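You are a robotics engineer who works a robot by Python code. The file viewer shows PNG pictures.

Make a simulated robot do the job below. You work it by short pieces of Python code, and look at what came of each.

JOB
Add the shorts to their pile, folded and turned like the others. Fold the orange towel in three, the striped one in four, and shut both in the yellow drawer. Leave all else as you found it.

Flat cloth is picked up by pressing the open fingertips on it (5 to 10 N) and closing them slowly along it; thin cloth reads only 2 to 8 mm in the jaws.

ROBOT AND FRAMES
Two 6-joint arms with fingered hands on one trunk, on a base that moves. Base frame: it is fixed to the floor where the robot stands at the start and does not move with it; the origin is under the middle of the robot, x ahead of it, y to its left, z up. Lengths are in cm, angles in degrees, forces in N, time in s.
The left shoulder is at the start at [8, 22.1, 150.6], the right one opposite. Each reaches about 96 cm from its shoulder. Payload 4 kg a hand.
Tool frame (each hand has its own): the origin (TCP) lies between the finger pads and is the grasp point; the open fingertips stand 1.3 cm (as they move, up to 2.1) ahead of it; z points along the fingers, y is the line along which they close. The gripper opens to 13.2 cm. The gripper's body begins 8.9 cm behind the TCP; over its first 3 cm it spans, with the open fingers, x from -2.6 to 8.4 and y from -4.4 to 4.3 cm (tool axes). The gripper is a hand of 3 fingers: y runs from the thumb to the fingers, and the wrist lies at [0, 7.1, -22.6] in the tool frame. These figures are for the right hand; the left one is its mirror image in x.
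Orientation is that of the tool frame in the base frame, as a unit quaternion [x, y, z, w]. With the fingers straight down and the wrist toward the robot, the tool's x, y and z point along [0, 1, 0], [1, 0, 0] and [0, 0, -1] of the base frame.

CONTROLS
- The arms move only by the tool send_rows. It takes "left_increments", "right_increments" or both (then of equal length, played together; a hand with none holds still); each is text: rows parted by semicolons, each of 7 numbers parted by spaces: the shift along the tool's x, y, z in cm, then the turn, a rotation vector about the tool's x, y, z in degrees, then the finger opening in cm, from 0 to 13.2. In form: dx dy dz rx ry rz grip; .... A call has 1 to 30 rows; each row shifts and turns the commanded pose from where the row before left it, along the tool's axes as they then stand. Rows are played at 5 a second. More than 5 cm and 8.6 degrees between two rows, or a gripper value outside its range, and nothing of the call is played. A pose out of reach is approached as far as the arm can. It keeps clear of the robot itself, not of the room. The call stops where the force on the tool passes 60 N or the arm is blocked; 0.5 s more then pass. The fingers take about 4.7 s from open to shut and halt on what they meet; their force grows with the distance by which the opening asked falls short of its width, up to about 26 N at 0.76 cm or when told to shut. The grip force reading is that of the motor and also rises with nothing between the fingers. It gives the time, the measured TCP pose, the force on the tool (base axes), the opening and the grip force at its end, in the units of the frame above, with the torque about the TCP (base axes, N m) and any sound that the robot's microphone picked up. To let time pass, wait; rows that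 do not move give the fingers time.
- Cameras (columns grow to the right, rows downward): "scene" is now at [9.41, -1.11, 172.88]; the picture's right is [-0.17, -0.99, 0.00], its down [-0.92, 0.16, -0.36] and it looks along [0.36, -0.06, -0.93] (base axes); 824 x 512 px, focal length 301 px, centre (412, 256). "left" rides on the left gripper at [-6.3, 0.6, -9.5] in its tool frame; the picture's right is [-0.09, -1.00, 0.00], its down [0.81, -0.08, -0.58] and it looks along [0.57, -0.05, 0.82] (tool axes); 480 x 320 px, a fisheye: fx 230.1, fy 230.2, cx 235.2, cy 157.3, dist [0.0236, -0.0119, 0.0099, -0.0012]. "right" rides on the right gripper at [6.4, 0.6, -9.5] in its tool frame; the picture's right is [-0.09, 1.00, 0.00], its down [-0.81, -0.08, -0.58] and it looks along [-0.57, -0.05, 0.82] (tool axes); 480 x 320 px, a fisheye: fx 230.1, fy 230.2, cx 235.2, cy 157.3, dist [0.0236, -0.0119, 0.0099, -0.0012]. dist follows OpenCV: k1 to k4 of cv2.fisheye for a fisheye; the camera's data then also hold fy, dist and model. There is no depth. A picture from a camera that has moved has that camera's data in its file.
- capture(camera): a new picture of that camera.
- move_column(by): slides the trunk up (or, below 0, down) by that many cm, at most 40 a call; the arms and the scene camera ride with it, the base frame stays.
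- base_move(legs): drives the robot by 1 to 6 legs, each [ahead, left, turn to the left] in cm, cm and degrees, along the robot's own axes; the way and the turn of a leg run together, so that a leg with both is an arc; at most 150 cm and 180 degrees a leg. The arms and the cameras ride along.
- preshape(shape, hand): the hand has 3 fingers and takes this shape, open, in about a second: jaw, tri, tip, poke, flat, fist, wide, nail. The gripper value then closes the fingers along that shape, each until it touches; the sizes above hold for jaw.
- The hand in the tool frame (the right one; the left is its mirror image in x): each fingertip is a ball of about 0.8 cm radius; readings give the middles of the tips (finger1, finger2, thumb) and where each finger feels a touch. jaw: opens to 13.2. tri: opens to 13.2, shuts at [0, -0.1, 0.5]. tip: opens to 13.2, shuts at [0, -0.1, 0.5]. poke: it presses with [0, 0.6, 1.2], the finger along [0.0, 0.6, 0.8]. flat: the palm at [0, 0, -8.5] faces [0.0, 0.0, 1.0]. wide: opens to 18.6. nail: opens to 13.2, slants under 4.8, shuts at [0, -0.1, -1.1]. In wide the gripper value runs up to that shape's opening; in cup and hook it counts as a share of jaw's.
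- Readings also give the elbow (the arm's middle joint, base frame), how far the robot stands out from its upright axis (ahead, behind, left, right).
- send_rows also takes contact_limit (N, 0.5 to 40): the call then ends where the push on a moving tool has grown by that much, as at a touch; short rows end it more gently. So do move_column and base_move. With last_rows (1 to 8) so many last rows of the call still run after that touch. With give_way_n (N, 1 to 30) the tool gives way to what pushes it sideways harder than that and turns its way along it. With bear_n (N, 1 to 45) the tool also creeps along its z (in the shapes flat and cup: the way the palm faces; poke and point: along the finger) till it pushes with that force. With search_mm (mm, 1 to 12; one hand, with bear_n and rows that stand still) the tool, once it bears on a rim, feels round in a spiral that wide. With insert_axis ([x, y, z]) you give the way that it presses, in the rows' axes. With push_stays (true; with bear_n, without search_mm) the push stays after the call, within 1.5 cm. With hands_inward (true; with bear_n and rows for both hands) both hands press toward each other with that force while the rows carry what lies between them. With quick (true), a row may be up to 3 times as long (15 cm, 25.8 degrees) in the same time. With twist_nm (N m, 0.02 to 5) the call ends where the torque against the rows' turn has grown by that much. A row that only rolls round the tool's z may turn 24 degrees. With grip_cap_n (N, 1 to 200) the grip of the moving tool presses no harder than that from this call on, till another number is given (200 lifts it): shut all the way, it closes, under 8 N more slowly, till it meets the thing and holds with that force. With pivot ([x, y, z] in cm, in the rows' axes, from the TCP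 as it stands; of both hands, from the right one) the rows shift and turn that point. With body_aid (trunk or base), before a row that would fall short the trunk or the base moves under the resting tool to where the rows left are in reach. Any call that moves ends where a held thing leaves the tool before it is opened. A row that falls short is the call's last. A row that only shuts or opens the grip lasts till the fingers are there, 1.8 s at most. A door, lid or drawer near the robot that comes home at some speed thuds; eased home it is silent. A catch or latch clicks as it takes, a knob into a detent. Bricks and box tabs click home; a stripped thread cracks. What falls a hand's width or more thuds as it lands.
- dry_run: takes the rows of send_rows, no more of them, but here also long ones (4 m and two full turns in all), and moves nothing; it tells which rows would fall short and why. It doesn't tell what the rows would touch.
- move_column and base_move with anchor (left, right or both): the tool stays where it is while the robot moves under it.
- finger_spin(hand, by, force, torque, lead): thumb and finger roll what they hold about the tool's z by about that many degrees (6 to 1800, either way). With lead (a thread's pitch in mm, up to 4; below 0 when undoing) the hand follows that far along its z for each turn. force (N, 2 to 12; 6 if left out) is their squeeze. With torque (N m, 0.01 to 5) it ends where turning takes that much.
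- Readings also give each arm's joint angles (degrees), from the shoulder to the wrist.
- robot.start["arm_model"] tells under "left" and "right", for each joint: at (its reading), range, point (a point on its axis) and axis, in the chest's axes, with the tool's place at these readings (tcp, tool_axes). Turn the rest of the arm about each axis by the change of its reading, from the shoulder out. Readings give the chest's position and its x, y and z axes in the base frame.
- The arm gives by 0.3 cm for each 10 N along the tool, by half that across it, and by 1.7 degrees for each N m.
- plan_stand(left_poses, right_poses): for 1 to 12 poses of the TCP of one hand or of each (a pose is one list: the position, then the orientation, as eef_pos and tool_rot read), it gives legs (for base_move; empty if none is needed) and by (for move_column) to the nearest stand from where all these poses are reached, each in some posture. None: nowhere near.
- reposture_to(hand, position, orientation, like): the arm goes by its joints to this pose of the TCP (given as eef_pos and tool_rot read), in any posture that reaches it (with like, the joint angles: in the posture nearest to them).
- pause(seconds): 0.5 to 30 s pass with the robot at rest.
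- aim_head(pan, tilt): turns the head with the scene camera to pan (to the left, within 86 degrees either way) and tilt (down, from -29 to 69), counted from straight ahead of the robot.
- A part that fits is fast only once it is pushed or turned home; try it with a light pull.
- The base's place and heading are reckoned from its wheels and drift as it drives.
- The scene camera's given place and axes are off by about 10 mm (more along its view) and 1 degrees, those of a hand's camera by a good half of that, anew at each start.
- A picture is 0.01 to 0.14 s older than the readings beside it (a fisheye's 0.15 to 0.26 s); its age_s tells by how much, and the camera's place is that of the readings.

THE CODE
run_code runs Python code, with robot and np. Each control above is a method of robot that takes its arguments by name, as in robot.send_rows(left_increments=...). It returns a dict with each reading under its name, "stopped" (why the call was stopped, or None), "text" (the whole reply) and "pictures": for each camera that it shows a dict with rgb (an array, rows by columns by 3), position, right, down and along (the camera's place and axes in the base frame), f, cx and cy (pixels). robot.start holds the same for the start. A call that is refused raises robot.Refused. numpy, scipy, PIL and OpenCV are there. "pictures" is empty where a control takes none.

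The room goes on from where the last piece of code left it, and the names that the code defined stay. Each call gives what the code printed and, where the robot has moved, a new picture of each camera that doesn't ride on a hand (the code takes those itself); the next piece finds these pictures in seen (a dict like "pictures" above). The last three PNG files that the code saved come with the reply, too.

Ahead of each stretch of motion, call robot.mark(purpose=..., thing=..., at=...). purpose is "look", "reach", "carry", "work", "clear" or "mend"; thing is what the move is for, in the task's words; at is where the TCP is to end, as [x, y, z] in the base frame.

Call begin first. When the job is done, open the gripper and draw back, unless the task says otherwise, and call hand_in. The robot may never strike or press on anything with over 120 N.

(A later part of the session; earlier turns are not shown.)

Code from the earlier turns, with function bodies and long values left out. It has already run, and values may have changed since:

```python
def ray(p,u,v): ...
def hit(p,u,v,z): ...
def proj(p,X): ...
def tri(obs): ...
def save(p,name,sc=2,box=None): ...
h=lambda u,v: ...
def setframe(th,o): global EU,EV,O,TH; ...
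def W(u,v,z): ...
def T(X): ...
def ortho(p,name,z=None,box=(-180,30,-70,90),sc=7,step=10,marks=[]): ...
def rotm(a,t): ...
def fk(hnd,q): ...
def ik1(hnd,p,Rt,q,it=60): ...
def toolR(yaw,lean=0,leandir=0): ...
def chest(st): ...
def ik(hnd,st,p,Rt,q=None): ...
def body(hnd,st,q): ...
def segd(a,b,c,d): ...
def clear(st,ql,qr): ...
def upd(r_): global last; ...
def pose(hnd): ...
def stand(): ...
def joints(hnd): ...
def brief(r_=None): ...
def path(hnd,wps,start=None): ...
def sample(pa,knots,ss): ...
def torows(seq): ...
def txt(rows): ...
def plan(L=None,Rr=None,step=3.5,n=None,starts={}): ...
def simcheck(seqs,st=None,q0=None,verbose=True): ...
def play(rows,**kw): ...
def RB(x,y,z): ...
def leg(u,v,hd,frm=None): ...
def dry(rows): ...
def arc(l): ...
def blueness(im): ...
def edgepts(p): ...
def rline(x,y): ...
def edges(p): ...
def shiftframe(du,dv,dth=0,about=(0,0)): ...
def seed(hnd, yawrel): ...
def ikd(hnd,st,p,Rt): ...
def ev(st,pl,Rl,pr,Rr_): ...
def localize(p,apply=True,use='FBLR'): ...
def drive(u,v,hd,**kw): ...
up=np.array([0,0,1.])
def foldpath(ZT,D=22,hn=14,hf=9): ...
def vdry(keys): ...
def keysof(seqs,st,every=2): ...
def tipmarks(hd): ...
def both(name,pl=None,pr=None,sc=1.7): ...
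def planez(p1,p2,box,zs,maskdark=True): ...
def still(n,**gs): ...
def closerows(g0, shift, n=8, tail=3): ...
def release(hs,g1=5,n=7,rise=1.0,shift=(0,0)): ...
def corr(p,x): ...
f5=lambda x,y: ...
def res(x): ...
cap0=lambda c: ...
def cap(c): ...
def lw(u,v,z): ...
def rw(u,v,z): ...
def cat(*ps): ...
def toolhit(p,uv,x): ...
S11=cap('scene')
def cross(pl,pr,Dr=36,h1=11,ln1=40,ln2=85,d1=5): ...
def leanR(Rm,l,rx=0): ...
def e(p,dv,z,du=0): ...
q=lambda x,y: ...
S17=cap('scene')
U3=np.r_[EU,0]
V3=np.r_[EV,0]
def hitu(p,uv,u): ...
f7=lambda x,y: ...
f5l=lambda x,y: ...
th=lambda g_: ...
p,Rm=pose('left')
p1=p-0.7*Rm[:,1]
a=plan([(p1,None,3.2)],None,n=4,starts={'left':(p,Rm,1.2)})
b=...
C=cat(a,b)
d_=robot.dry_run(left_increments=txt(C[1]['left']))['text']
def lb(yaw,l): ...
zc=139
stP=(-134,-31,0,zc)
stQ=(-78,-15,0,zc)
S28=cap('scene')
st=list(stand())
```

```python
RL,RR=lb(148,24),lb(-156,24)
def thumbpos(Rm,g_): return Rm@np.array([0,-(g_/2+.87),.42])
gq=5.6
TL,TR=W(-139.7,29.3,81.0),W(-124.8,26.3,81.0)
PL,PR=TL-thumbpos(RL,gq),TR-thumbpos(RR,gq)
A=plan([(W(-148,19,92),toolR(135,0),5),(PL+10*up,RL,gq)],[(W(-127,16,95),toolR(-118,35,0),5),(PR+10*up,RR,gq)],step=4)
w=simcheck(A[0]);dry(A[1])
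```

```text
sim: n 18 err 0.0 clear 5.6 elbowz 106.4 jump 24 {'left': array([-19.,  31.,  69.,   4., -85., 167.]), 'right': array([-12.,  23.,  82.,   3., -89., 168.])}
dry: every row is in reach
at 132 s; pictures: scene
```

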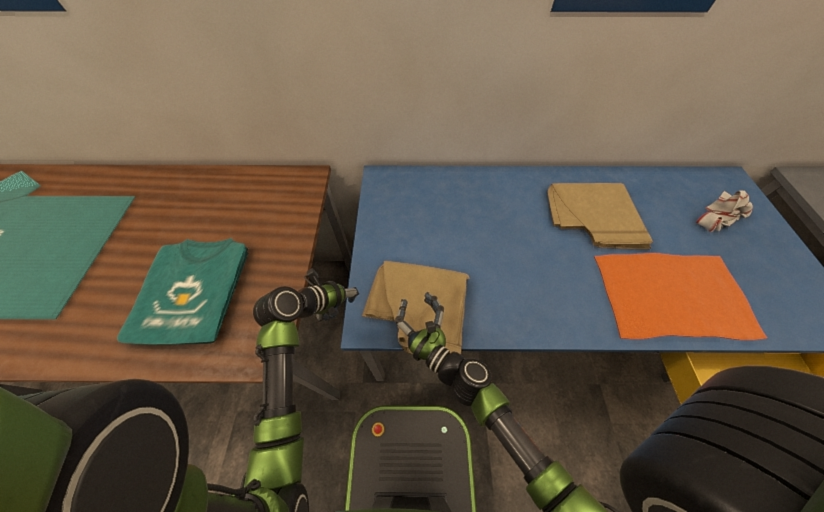

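```python
robot.mark(purpose='reach',thing='the folded shorts',at=list(PR))
play(A[1]);La=cap('left');Ra_=cap('right');upd(robot.move_column(by=-6));brief()
L29=cap('left');R29=cap('right');both('a.png',L29,R29)
ortho(L29,'b.png',z=81.5,box=(-152,-114,12,36),sc=28,step=2,marks=tipmarks('left')+tipmarks('right'))
ortho(R29,'c.png',z=81.5,box=(-152,-114,12,36),sc=28,step=2,marks=tipmarks('left')+tipmarks('right'))
```

```text
t 137.2 stopped None stand [-135.9  -32.7   -0.2  138.1]
  left [-141.25   26.62   86.97] F [ 0.9 -0.5  0.1] grip 5.59 0.1 tips [[-1.15, 3.57, 0.47], [1.24, 3.63, 0.48], [-0.01, -3.75, 0.37]] q [-19.  31.  71.   4. -85. 167.]
  right [-123.33   23.36   86.95] F [-0.1 -0.1 -0.2] grip 5.5 0.0 tips [[1.17, 3.58, 0.48], [-1.17, 3.54, 0.62], [0.02, -3.7, 0.42]] q [-12.  22.  84.   3. -90. 168.]
at 137 s; pictures: scene, a.png, b.png, c.png
```

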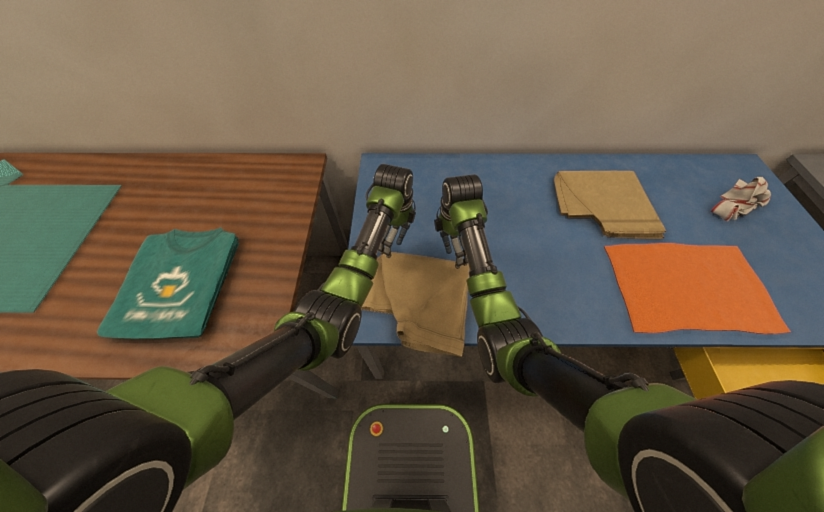

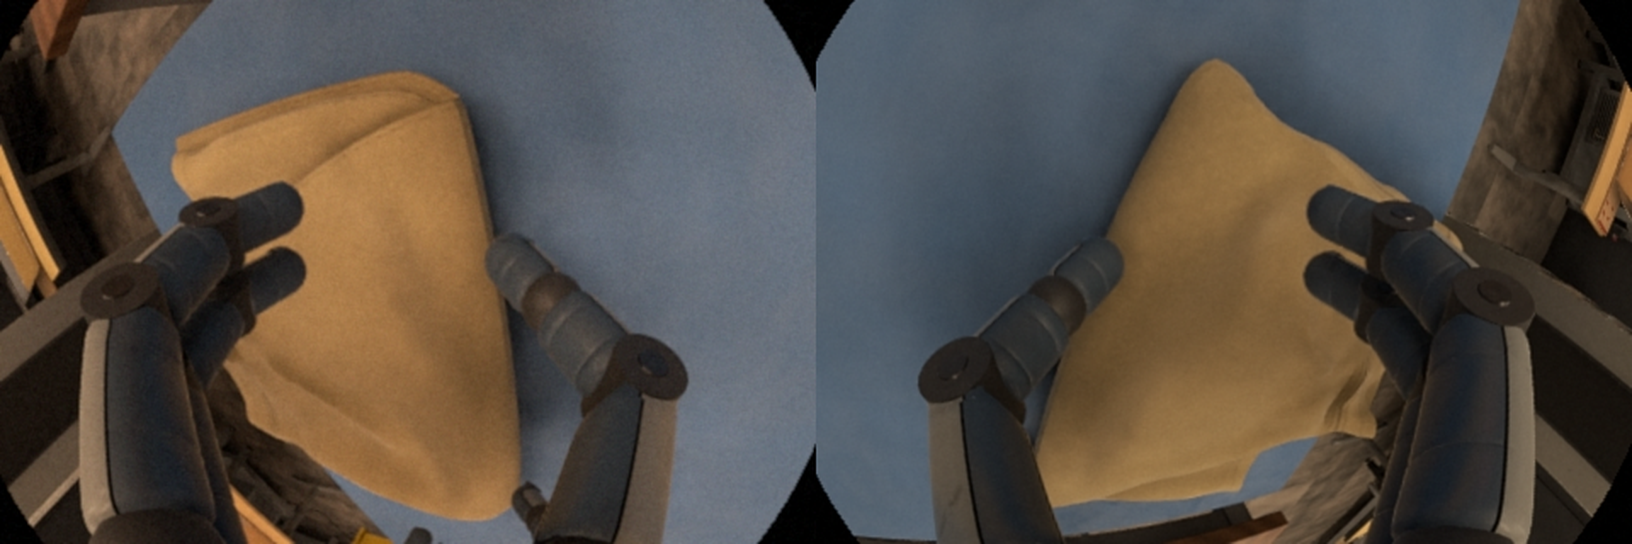

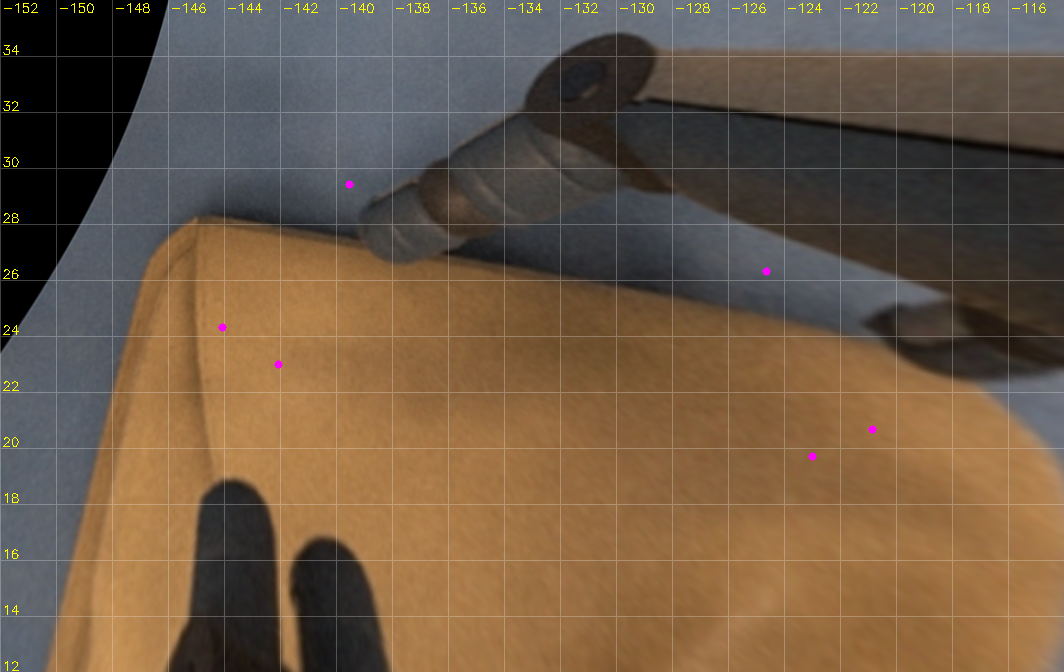

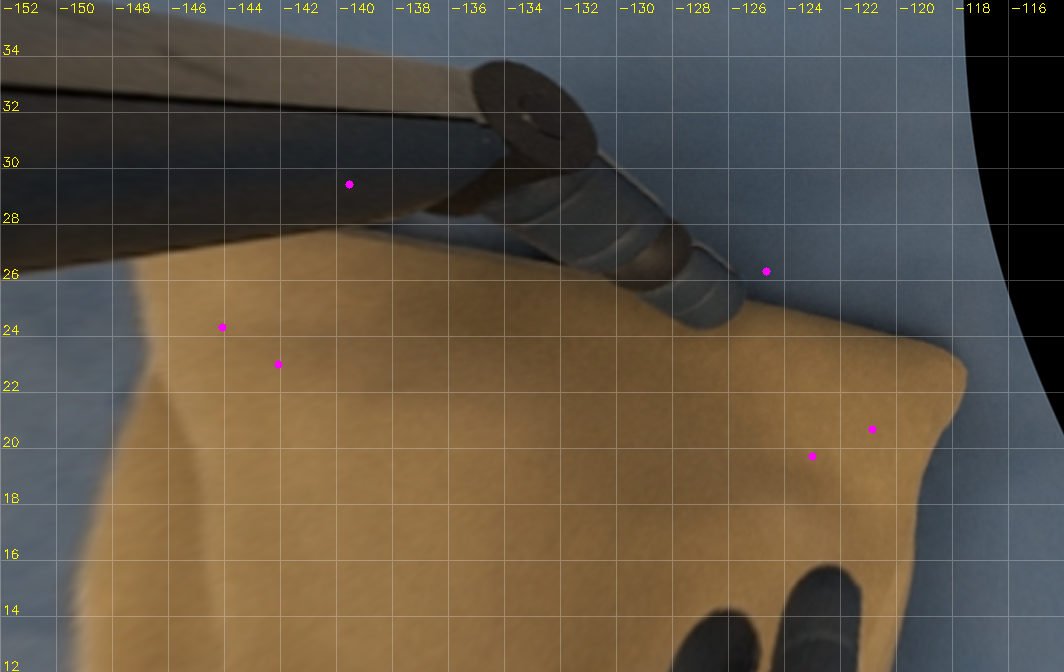

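```python
TL,TR=W(-139.4,29.4,81.0),W(-124.9,26.9,81.0)
TL2,TR2=W(-141.8,25.5,81.0),W(-123.15,23.0,81.0)
A=plan([(TL-thumbpos(RL,gq),RL,gq)],[(TR-thumbpos(RR,gq),RR,gq)],n=4)
B=plan([(TL2-thumbpos(RL,1.4),RL,1.4)],[(TR2-thumbpos(RR,1.4),RR,1.4)],n=10,starts={k:v[-1] for k,v in A[0].items()})
rows=cat(A,B)[1]
for k in rows: rows[k]+=[np.zeros(7)]*4
robot.mark(purpose='reach',thing='the folded shorts',at=list(B[0]['right'][-1][0]))
play(rows);brief();both('a.png')
```

```text
t 141.2 stopped None stand [-135.9  -32.8   -0.2  138.1]
  left [-142.36   24.38   82.08] F [ 5.1 -0.1  2. ] grip 1.52 26.0 tips [[-1.17, 1.1, 0.29], [1.25, 1.13, 0.33], [-0.01, -1.09, 0.14]] q [-18.  26.  70.   4. -80. 166.]
  right [-122.85   21.87   82.07] F [-5.1  2.   2.7] grip 1.43 26.0 tips [[1.19, 0.97, 0.2], [-1.21, 0.9, 0.29], [0.01, -0.98, 0.1]] q [-12.  19.  80.   4. -83. 168.]
  > left joints allow a turn about the tool's z of: [90.0, 0.0]
  > right joints allow a turn about the tool's z of: [0.0, -90.0]
at 141 s; pictures: scene, a.png
```

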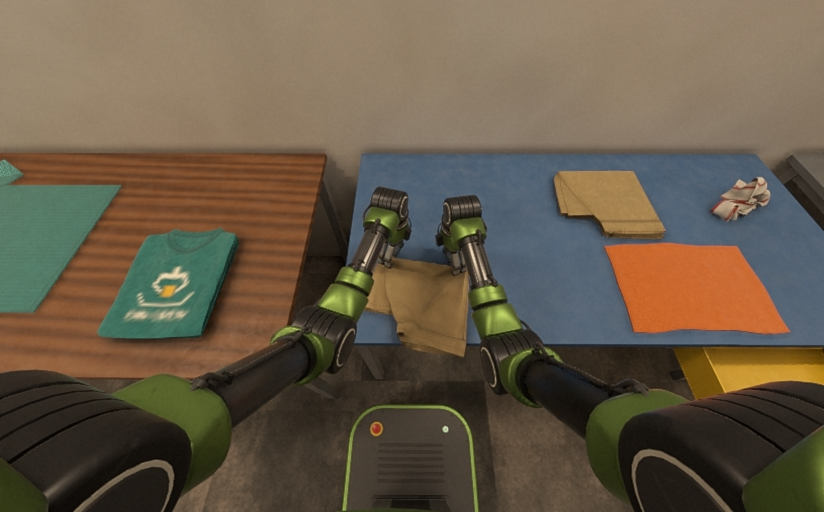

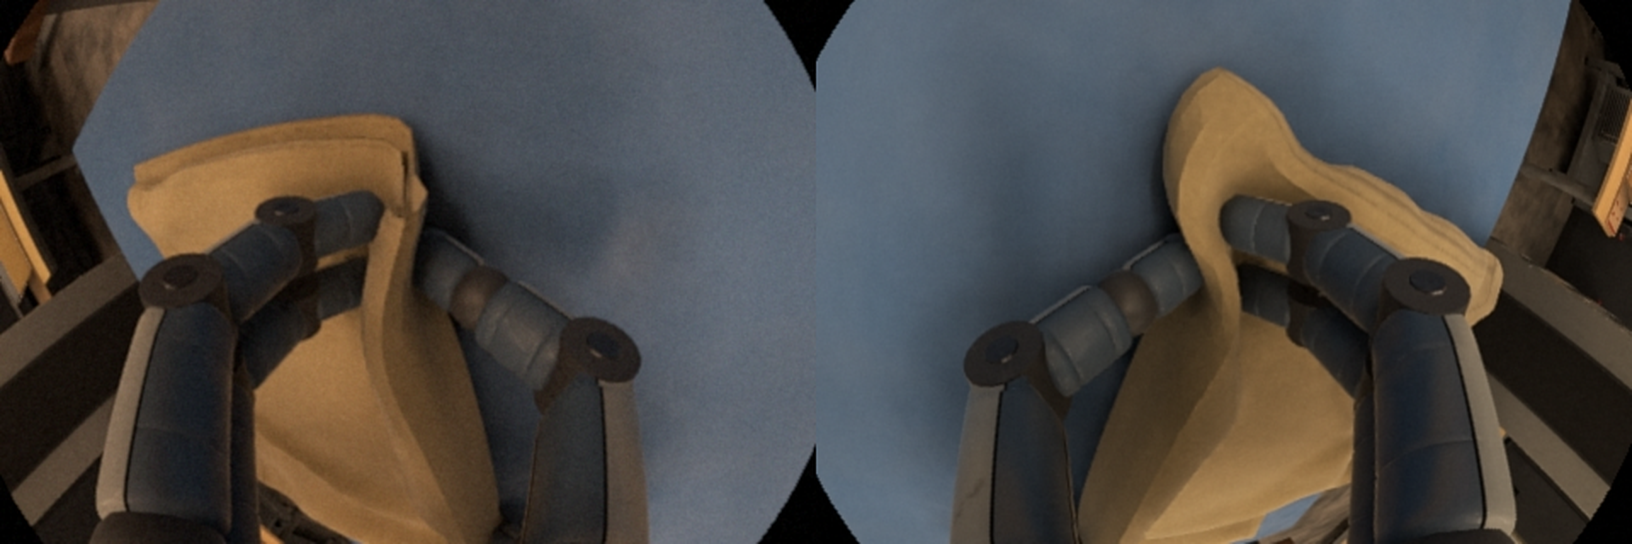

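```python
def lat(Rm,a): return rotm(V3,np.radians(a))@Rm
for yl,yr in((140,-150),):
    RLc,RRc=lb(yl,5),lb(yr,5)
    A=plan([(W(-141,23,92),lb(145,15),0),(W(-139,22,107.5),RLc,0)],[(W(-121.9,21.6,92),lb(-154,15),0),(W(-119.8,22.8,107.5),RRc,0)],step=3.2)
    w=simcheck(A[0])
    st=list(stand());stQ=[-77.5,-16,0,st[3]]
    d=np.r_[(stQ[0]-st[0])*EU+(stQ[1]-st[1])*EV,0]
    s_={k:(v[-1][0]+d,v[-1][1],0) for k,v in A[0].items()};print([T(v[0]).round(1) for v in s_.values()])
    B=plan([(W(-78,48,97.5),lb(145,3),0),(W(-77.5,58,85.8),lb(152,0),0)],[(W(-58.8,48.8,97.5),lb(-152,3),0),(W(-58.3,58.8,85.8),lb(-154,0),0)],step=2.2,starts=s_)
    simcheck(B[0],stQ,w[4]);vdry(keysof(A[0],st)[1:]+keysof(B[0],stQ)[1:])
```

```text
sim: n 10 err 0.0 clear 7.2 elbowz 103.3 jump 7 {'left': array([ -20.,   28.,  112.,   12., -106.,  167.]), 'right': array([  -5.,   25.,  116.,   15., -109.,  164.])}
[array([-80.6,  38.8, 107.5]), array([-61.4,  39.6, 107.5])]
sim: n 15 err 0.0 clear 11.2 elbowz 105.9 jump 7 {'left': array([-17.,  44.,  42.,   9., -48., 166.]), 'right': array([  0.,  39.,  53.,  20., -56., 148.])}
dry: every row is in reach
at 141 s; pictures: scene
```

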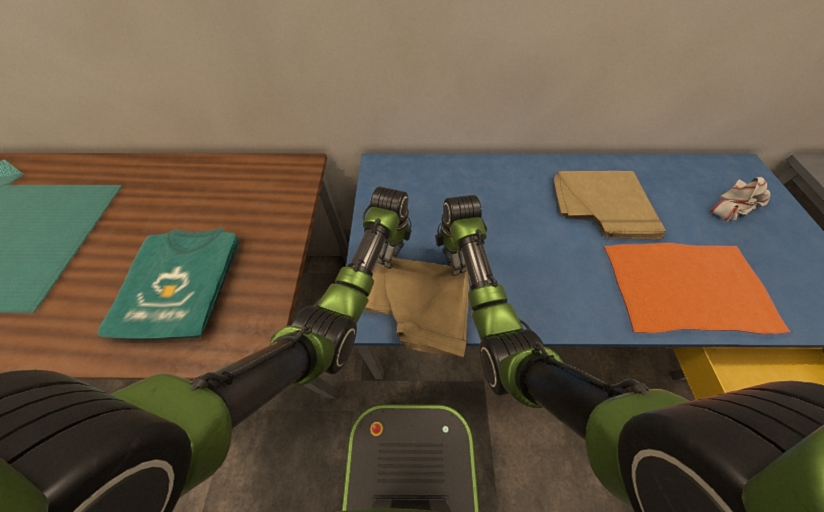

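```python
RLc,RRc=lb(137,5),lb(-152,5)
A=plan([(W(-140.5,23,92),lb(143,15),0),(W(-136.6,22,107.5),RLc,0)],[(W(-121.4,21.6,92),lb(-155,15),0),(W(-117.4,22.8,107.5),RRc,0)],step=2.8)
w=simcheck(A[0])
def safe(rows):
    d_=robot.dry_run(**{k+'_increments':txt(v[:30]) for k,v in rows.items()})['text']
    if not d_.startswith('every'): raise RuntimeError(d_[:600])
    return rows
robot.mark(purpose='carry',thing='the folded shorts',at=list(W(-117.4,22.8,107.5)))
play(safe(A[1]));brief();both('a.png');S30=cap('scene');save(S30,'b.png',5,(320,130,540,340))
```

```text
sim: n 11 err 0.0 clear 7.2 elbowz 103.3 jump 7 {'left': array([ -22.,   29.,  110.,   12., -105.,  166.]), 'right': array([  -2.,   25.,  117.,   16., -109.,  163.])}
t 143.9 stopped None stand [-135.9  -32.7   -0.2  138.1]
  left [-136.75   22.1   107.5 ] F [ 2.6  0.1 -2.1] grip 1.43 26.4 tips [[-1.17, 1.1, 0.29], [1.2, 1.03, 0.25], [0.02, -1.09, 0.2]] q [ -22.   29.  111.   12. -106.  166.]
  right [-117.36   22.9   107.36] F [-2.5 -1.1 -2.1] grip 1.38 25.8 tips [[1.23, 0.95, 0.29], [-1.21, 0.9, 0.29], [0.01, -0.98, 0.1]] q [  -2.   25.  117.   15. -110.  163.]
  > left joints allow a turn about the tool's z of: [40.0, 0.0]
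  > right joints allow a turn about the tool's z of: [10.0, -20.0]
at 146 s; pictures: scene, a.png, b.png
```

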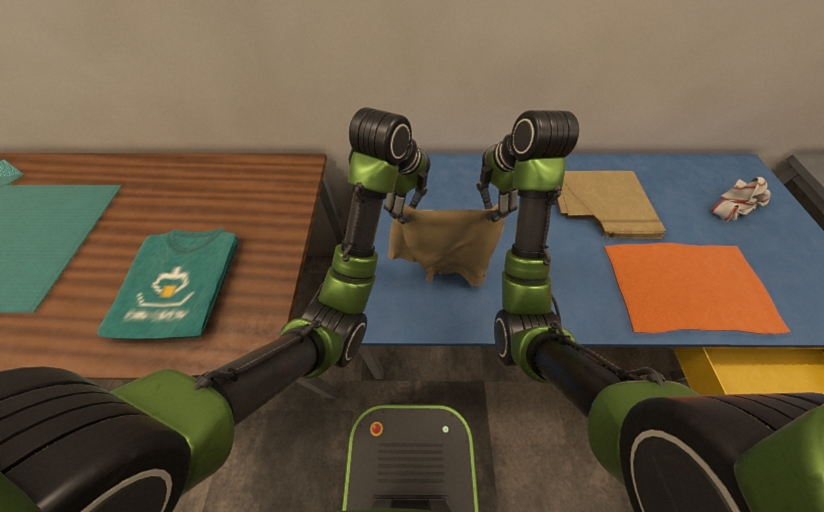

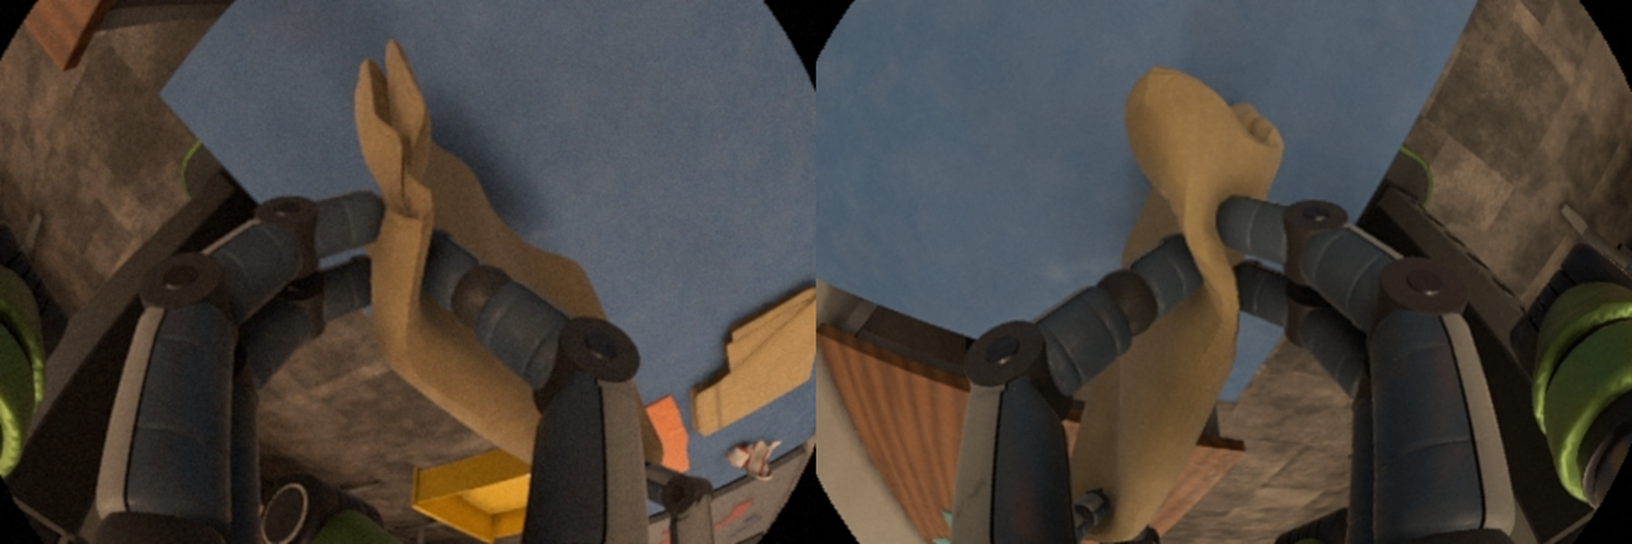

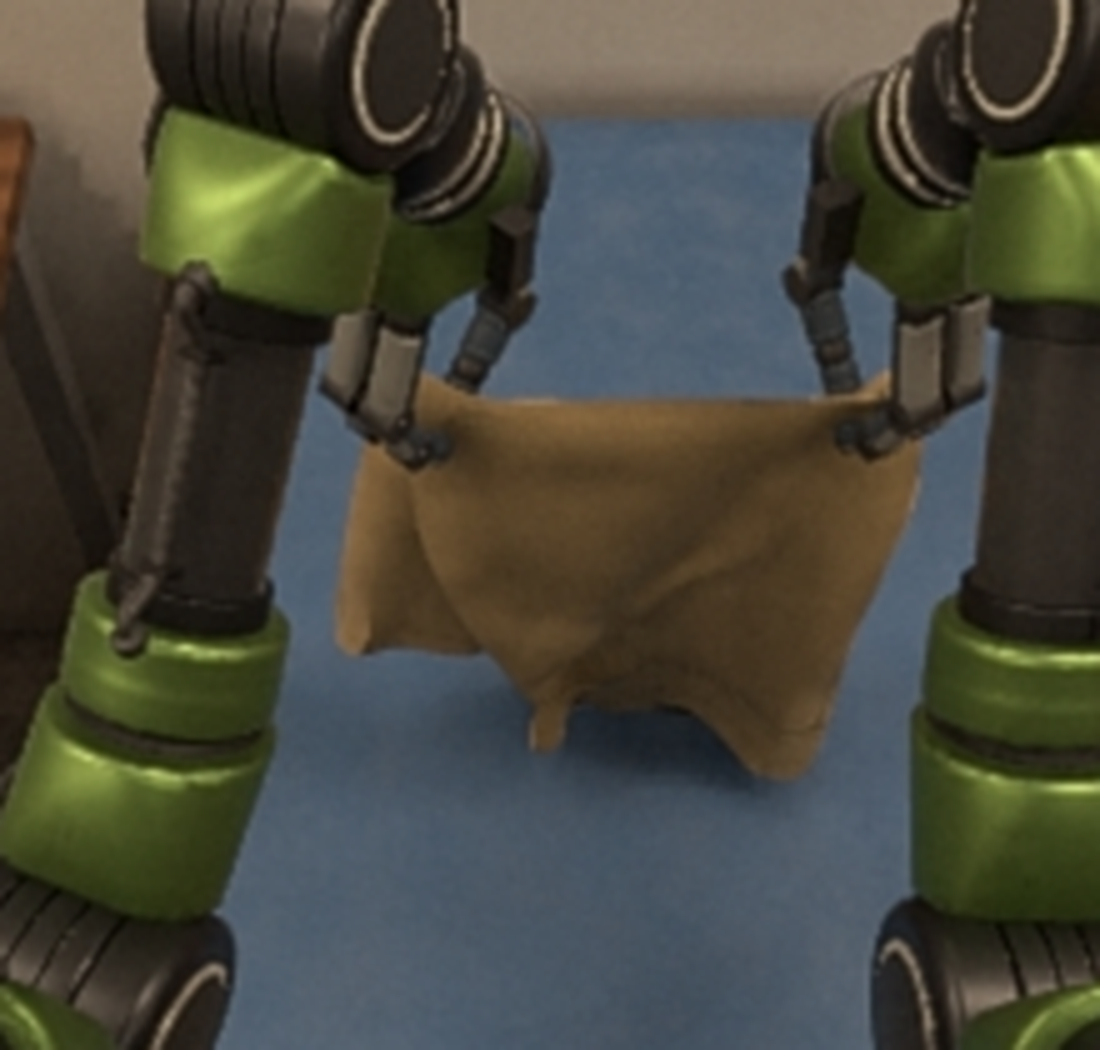

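```python
R30=cap('right');X,er=tri([(S30,475.5,284.5),(R30,*q(1281-816,141))]);print(T(X).round(1),er)
for z in(81,82,83,84): print(z,T(hit(S30,475.5,284.5,z)).round(1),T(hit(S30,429,279.5,z)).round(1))
save(S17,'a.png',5,(600,290,824,440))
for z in(74,76,77): print(z,T(hit(S17,637,306,z)).round(1),T(hit(S17,673,400,z)).round(1),T(hit(S17,799,306,z)).round(1))
```

```text
[-117.5   14.9   84.9] [array([2.3, 0.9]), array([-3.4,  2.9])]
81 [-117.2   17.    81. ] [-130.8   18.6   81. ]
82 [-117.5   16.6   82. ] [-130.9   18.1   82. ]
83 [-117.7   16.1   83. ] [-130.9   17.6   83. ]
84 [-117.9   15.6   84. ] [-131.    17.1   84. ]
74 [-53.8   0.8  74. ] [-54.5 -24.5  74. ] [-5.9  0.8 74. ]
76 [-55.4  -0.   76. ] [-56.1 -24.7  76. ] [-8.6  0.  76. ]
77 [-56.2  -0.4  77. ] [-56.9 -24.8  77. ] [-10.   -0.4  77. ]
at 147 s; pictures: a.png
```

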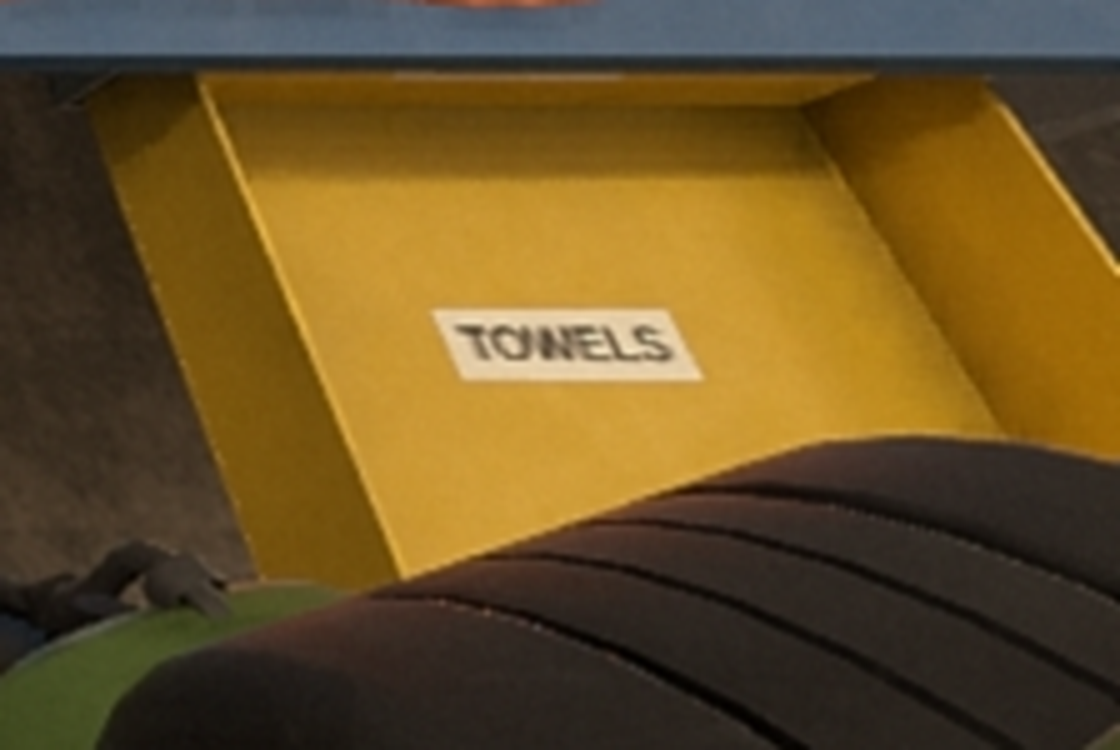

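```python
robot.mark(purpose='carry',thing='the folded shorts',at=list(W(-58.8,24.5,107.5)))
drive(-77.4,-31,0);S31=cap('scene');localize(S31);brief();both('a.png');ortho(S31,'b.png',z=83,box=(-95,-45,10,68),sc=18,step=2)
```

```text
F angle -0.12 at -78: 0.21 n 38 span 140.0
B angle 0.11 at -96: 74.93 n 39 span 140.0
L angle -0.12 at 38: -156.36 n 43 span 63.0
R angle 0.04 at 38: -0.19 n 43 span 63.0
correction du -0.07 dv 0.07 dth 0.02
stand [-78.3 -31.1  -0.1 138.1]
t 150.3 stopped None stand [-78.3 -31.1  -0.1 138.1]
  left [-79.21  23.64 107.44] F [ 2.5  0.2 -1.7] grip 1.43 26.2 tips [[-1.17, 1.1, 0.29], [1.2, 1.03, 0.25], [0.02, -1.09, 0.2]] q [ -22.   29.  111.   12. -106.  166.]
  right [-59.83  24.46 107.41] F [-1.8 -0.6 -1.8] grip 1.38 26.3 tips [[1.23, 0.95, 0.29], [-1.21, 0.9, 0.29], [0.01, -0.98, 0.1]] q [  -2.   25.  117.   15. -110.  163.]
at 152 s; pictures: scene, a.png, b.png
```

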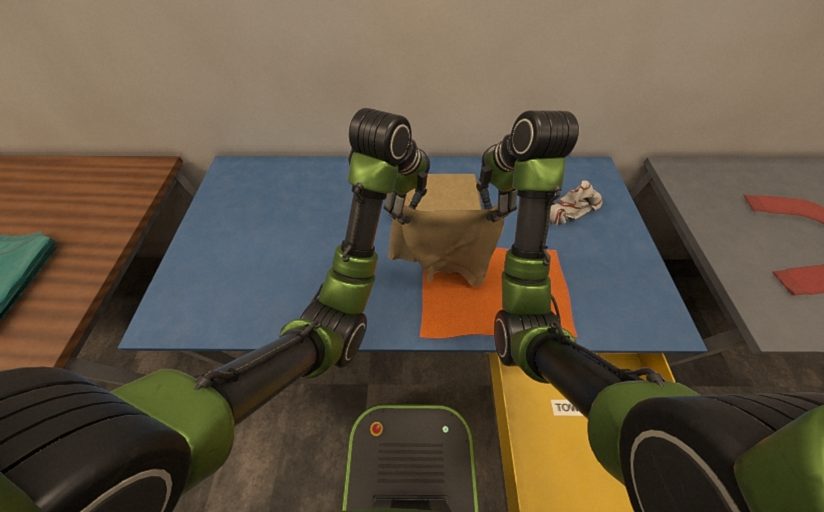

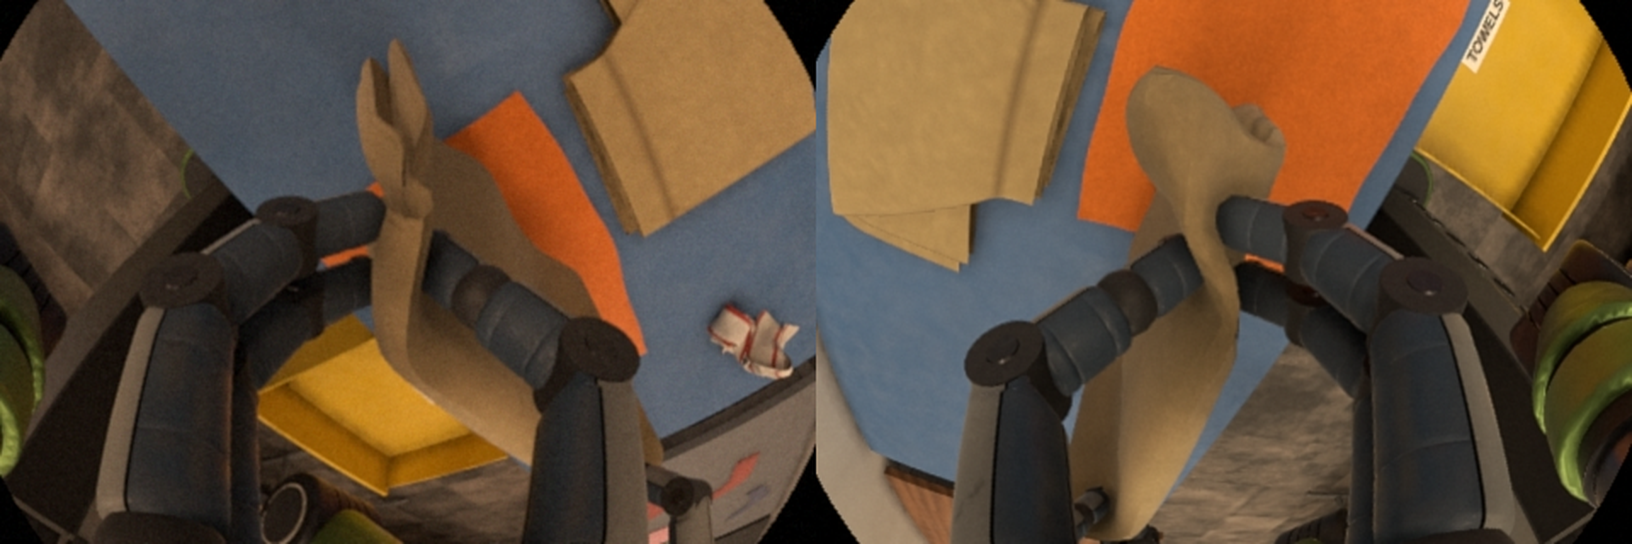

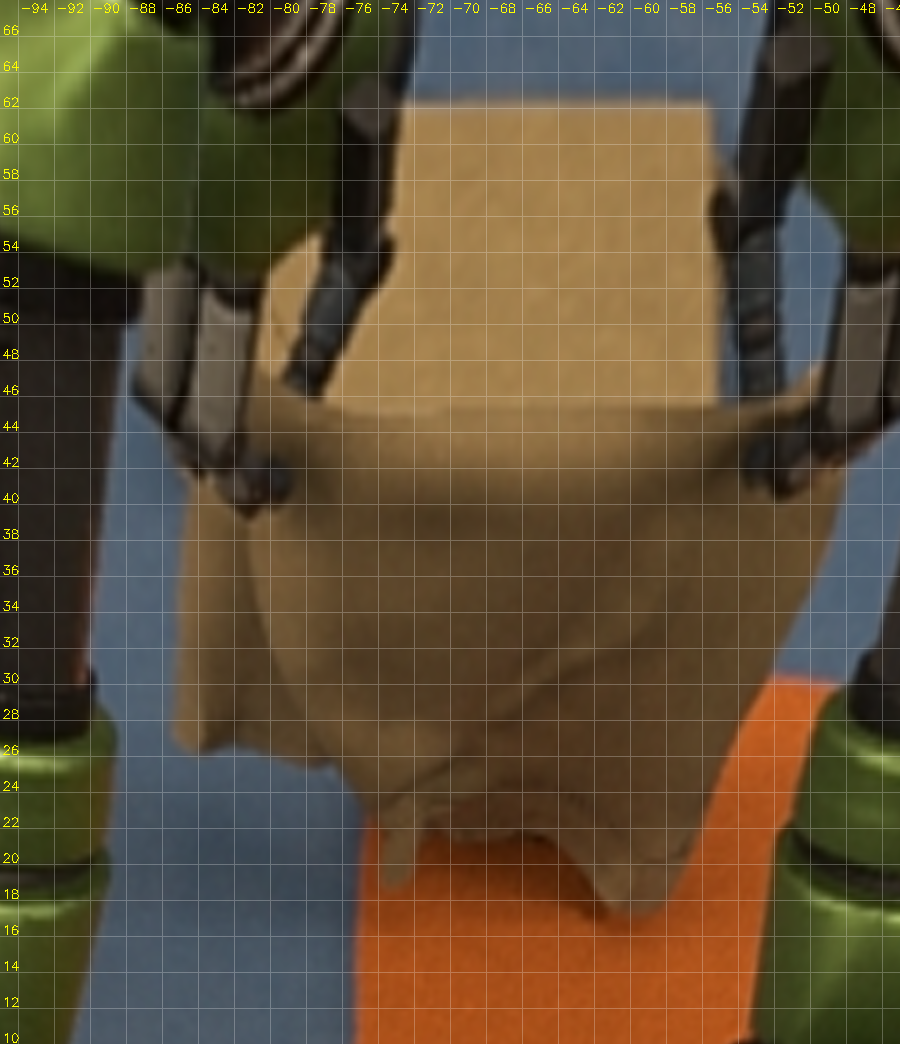

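```python
p1,_=pose('left');p2,_=pose('right')
A=plan([(p1-2*up+1.0*U3,None,0)],[(p2-2*up+1.0*U3,None,0)],n=3)
robot.mark(purpose='carry',thing='the folded shorts',at=list(W(-58.5,39.5,105.4)))
play(safe(A[1]))
drive(-78,-16,0);S32=cap('scene');localize(S32);brief();both('a.png');save(S32,'b.png',5,(340,150,560,340))
```

```text
F angle -0.10 at -76: 0.12 n 29 span 64.0
B angle 0.08 at -94: 74.86 n 41 span 140.0
L angle -0.04 at 38: -156.33 n 42 span 63.0
R angle -0.05 at 38: -0.22 n 43 span 63.0
correction du -0.08 dv -0.02 dth 0.06
stand [-78.1 -16.   -0.  138.1]
t 155.9 stopped None stand [-78.1 -16.   -0.  138.1]
  left [-78.14  38.73 105.43] F [ 2.3  0.5 -1.9] grip 1.43 26.2 tips [[-1.17, 1.1, 0.29], [1.2, 1.03, 0.25], [0.02, -1.09, 0.2]] q [ -23.   27.  109.   11. -102.  166.]
  right [-58.8   39.57 105.45] F [-2.  -0.6 -1.3] grip 1.38 25.9 tips [[1.23, 0.95, 0.29], [-1.24, 0.98, 0.38], [0.01, -0.98, 0.1]] q [  -1.   23.  116.   16. -108.  161.]
at 158 s; pictures: scene, a.png, b.png
```

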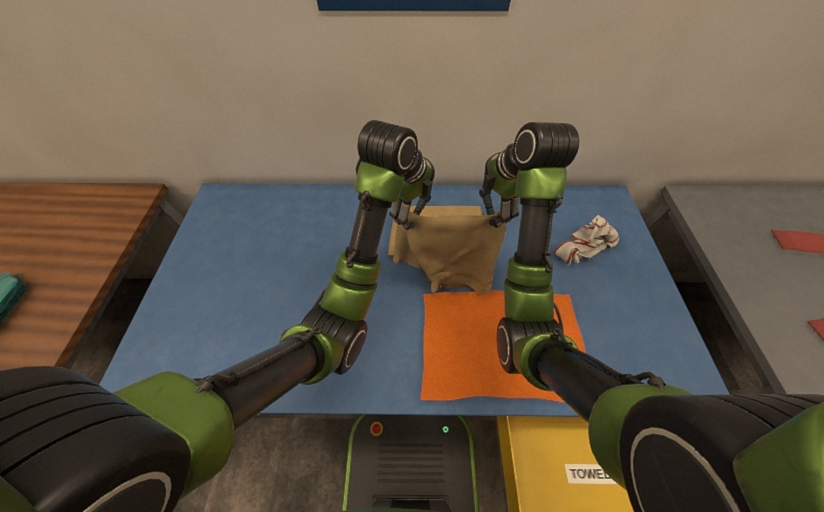

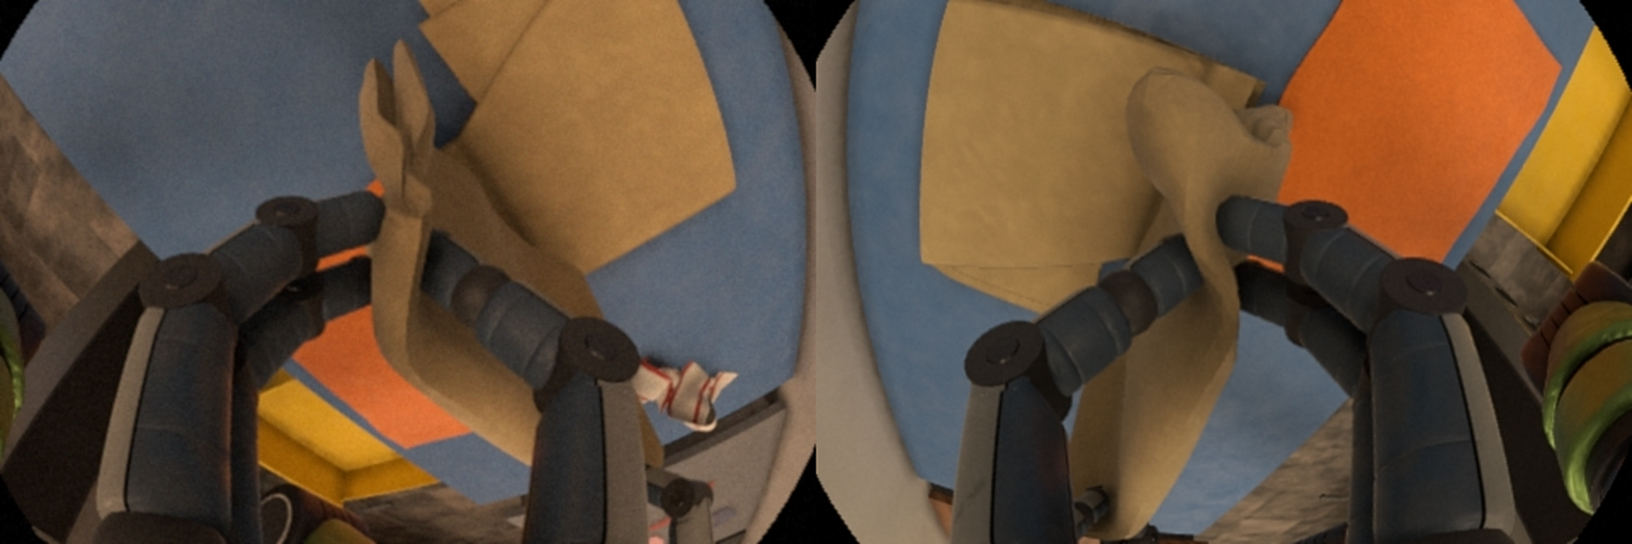

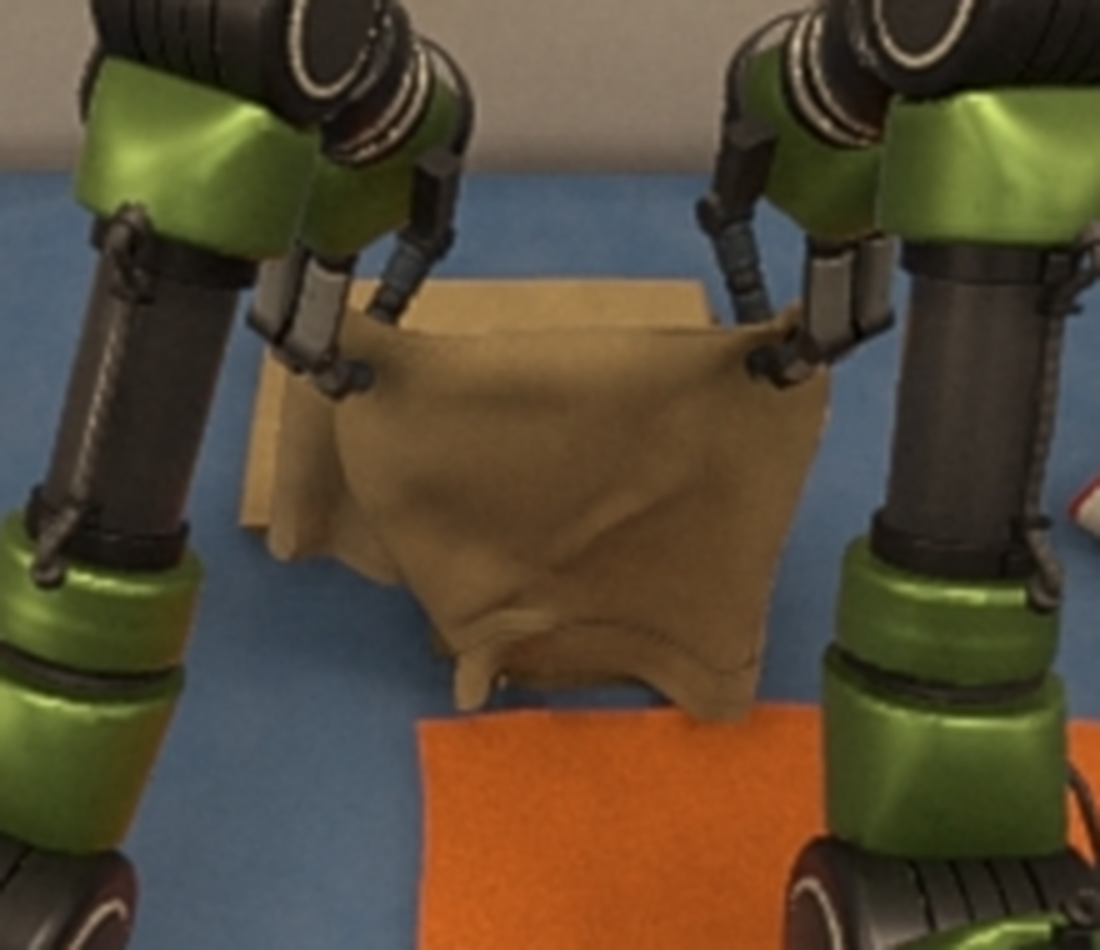

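```python
B=plan([(W(-78,42.2,99.6),lb(140,4),0),(W(-77.9,49.8,93.8),lb(146,3),0),(W(-77.8,58.0,85.9),lb(152,2),0)],[(W(-58.7,43,99.6),lb(-152,4),0),(W(-58.6,50.6,93.8),lb(-152,3),0),(W(-58.5,58.8,85.9),lb(-152,2),0)],step=2.0)
simcheck(B[0])
robot.mark(purpose='carry',thing='the folded shorts',at=list(W(-58.5,58.8,85.9)))
play(safe(B[1]));brief();both('a.png');S33=cap('scene');ortho(S33,'b.png',z=84.5,box=(-95,-45,24,70),sc=20,step=2)
```

```text
sim: n 15 err 0.0 clear 11.2 elbowz 104.6 jump 8 {'left': array([-18.,  47.,  38.,   9., -48., 166.]), 'right': array([  0.,  41.,  50.,  20., -58., 146.])}
t 162.1 stopped None stand [-78.1 -16.   -0.  138.1]
  left [-77.78  58.01  85.86] F [ 0.9 -1.1  1.1] grip 1.4 26.0 tips [[-1.23, 0.95, 0.25], [1.2, 1.03, 0.25], [0.02, -1.09, 0.2]] q [-18.  46.  40.   8. -49. 166.]
  right [-58.53  58.79  85.94] F [-1.3 -2.1  1.1] grip 1.38 26.0 tips [[1.23, 0.95, 0.29], [-1.22, 0.95, 0.36], [0.01, -0.98, 0.1]] q [  0.  40.  51.  20. -58. 146.]
  > left joints allow a turn about the tool's z of: [30.0, 0.0]
  > right joints allow a turn about the tool's z of: [20.0, -40.0]
at 162 s; pictures: scene, a.png, b.png
```

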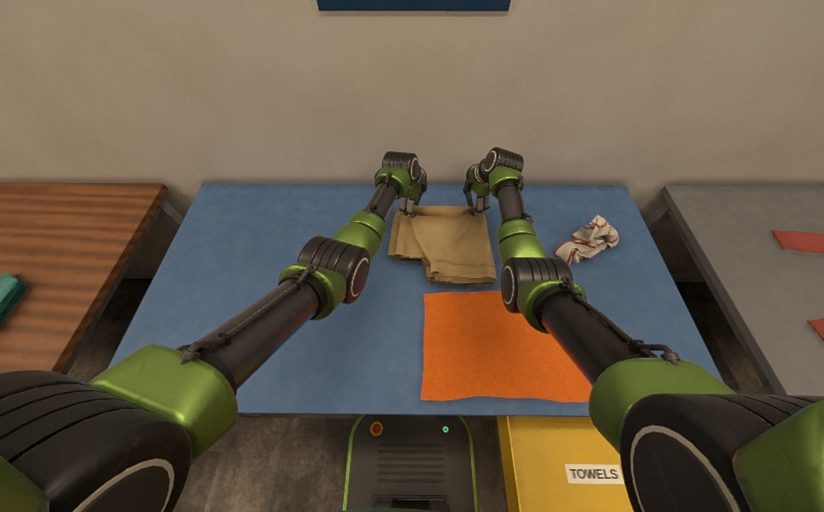

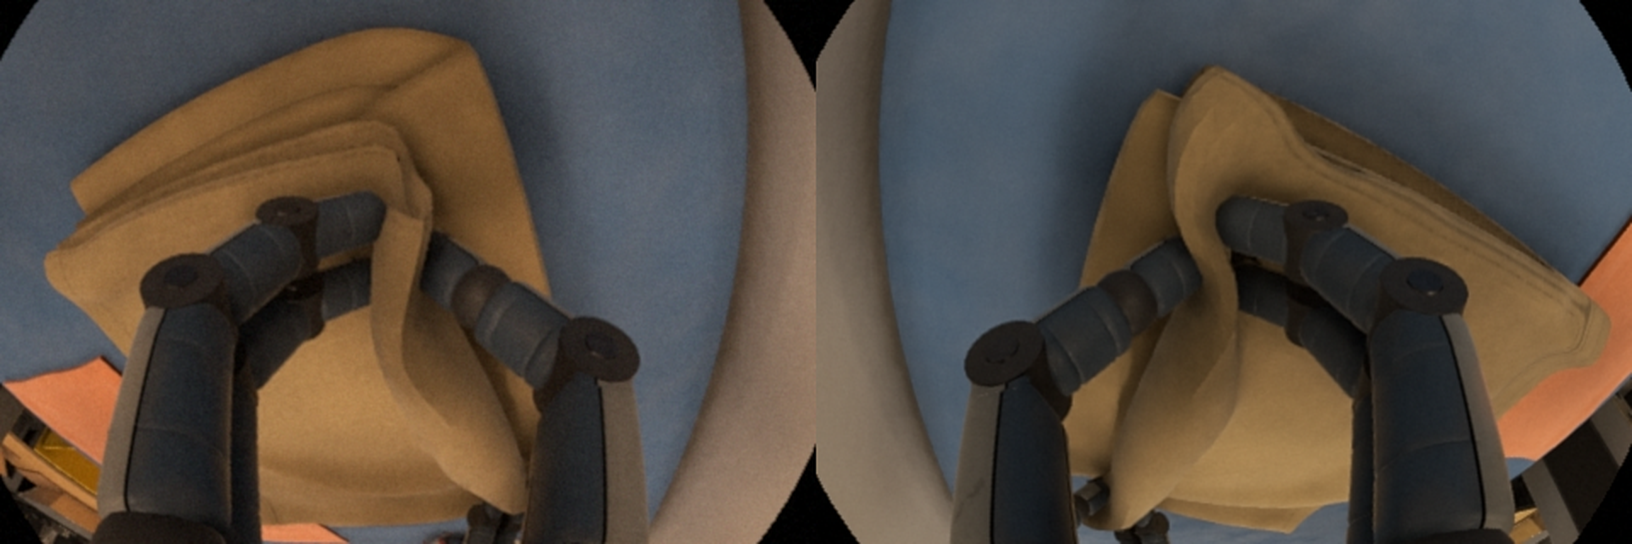

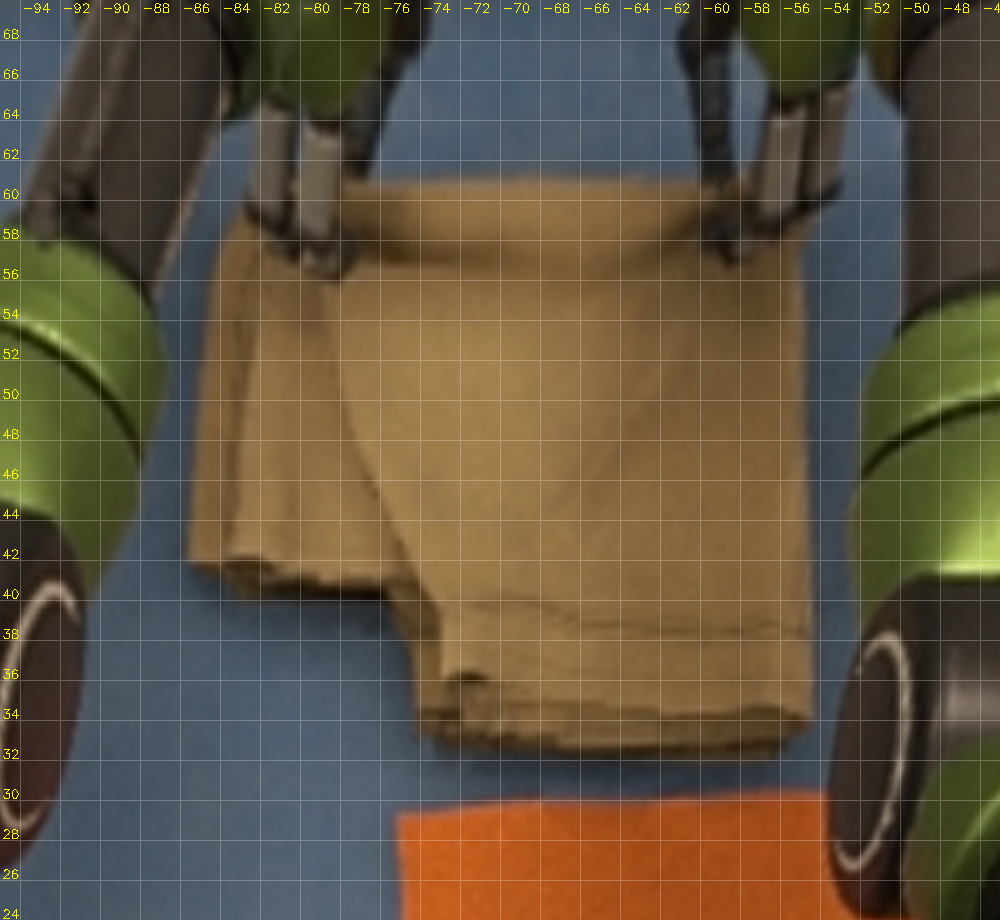

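```python
p1,R1=pose('left');p2,R2_=pose('right')
a=plan([(p1+.5*V3-.5*U3-.6*up,None,0)],[(p2+.4*V3-.4*U3-.6*up,None,0)],n=2)
s_={k:(v[-1][0],v[-1][1],1.6) for k,v in a[0].items()}
b=plan([(s_['left'][0]+2.0*V3+.3*up,lb(152,-3),4.4)],[(s_['right'][0]+2.0*V3+.3*up,lb(-152,-3),4.4)],n=6,starts=s_)
s2={k:v[-1] for k,v in b[0].items()}
c=plan([(s2['left'][0]+2.2*V3+2*up,lb(152,-10),4.6),(s2['left'][0]+1*V3+8*up,lb(148,-8),4.6)],[(s2['right'][0]+2.2*V3+2*up,lb(-152,-10),4.6),(s2['right'][0]+1*V3+8*up,lb(-148,-8),4.6)],step=2.2,starts=s2)
C=cat(a,b,c);simcheck(C[0])
robot.mark(purpose='clear',thing='the shorts on their pile',at=list(C[0]['right'][-1][0]))
play(safe(C[1]));brief();both('a.png');S34=cap('scene');ortho(S34,'b.png',z=85,box=(-95,-45,24,70),sc=20,step=2)
```

```text
sim: n 14 err 0.0 clear 11.8 elbowz 112.1 jump 6 {'left': array([-15.,  44.,  53.,  16., -52., 159.]), 'right': array([  2.,  41.,  59.,  29., -61., 141.])}
t 166.3 stopped None stand [-78.1 -15.9  -0.  138.1]
  left [-78.31  61.53  93.58] F [ 0.1  0.5 -0.7] grip 4.49 0.1 tips [[-1.28, 3.02, 0.52], [1.28, 3.07, 0.6], [0.04, -3.22, 0.37]] q [-15.  44.  55.  15. -53. 159.]
  right [-58.98  62.21  93.6 ] F [ 0.4  0.  -0.8] grip 4.53 0.1 tips [[1.17, 3.13, 0.54], [-1.2, 3.14, 0.53], [-0.02, -3.12, 0.38]] q [  2.  41.  61.  28. -62. 141.]
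  > left joints allow a turn about the tool's z of: [60.0, -10.0]
  > right joints allow a turn about the tool's z of: [20.0, -60.0]
at 166 s; pictures: scene, a.png, b.png
```

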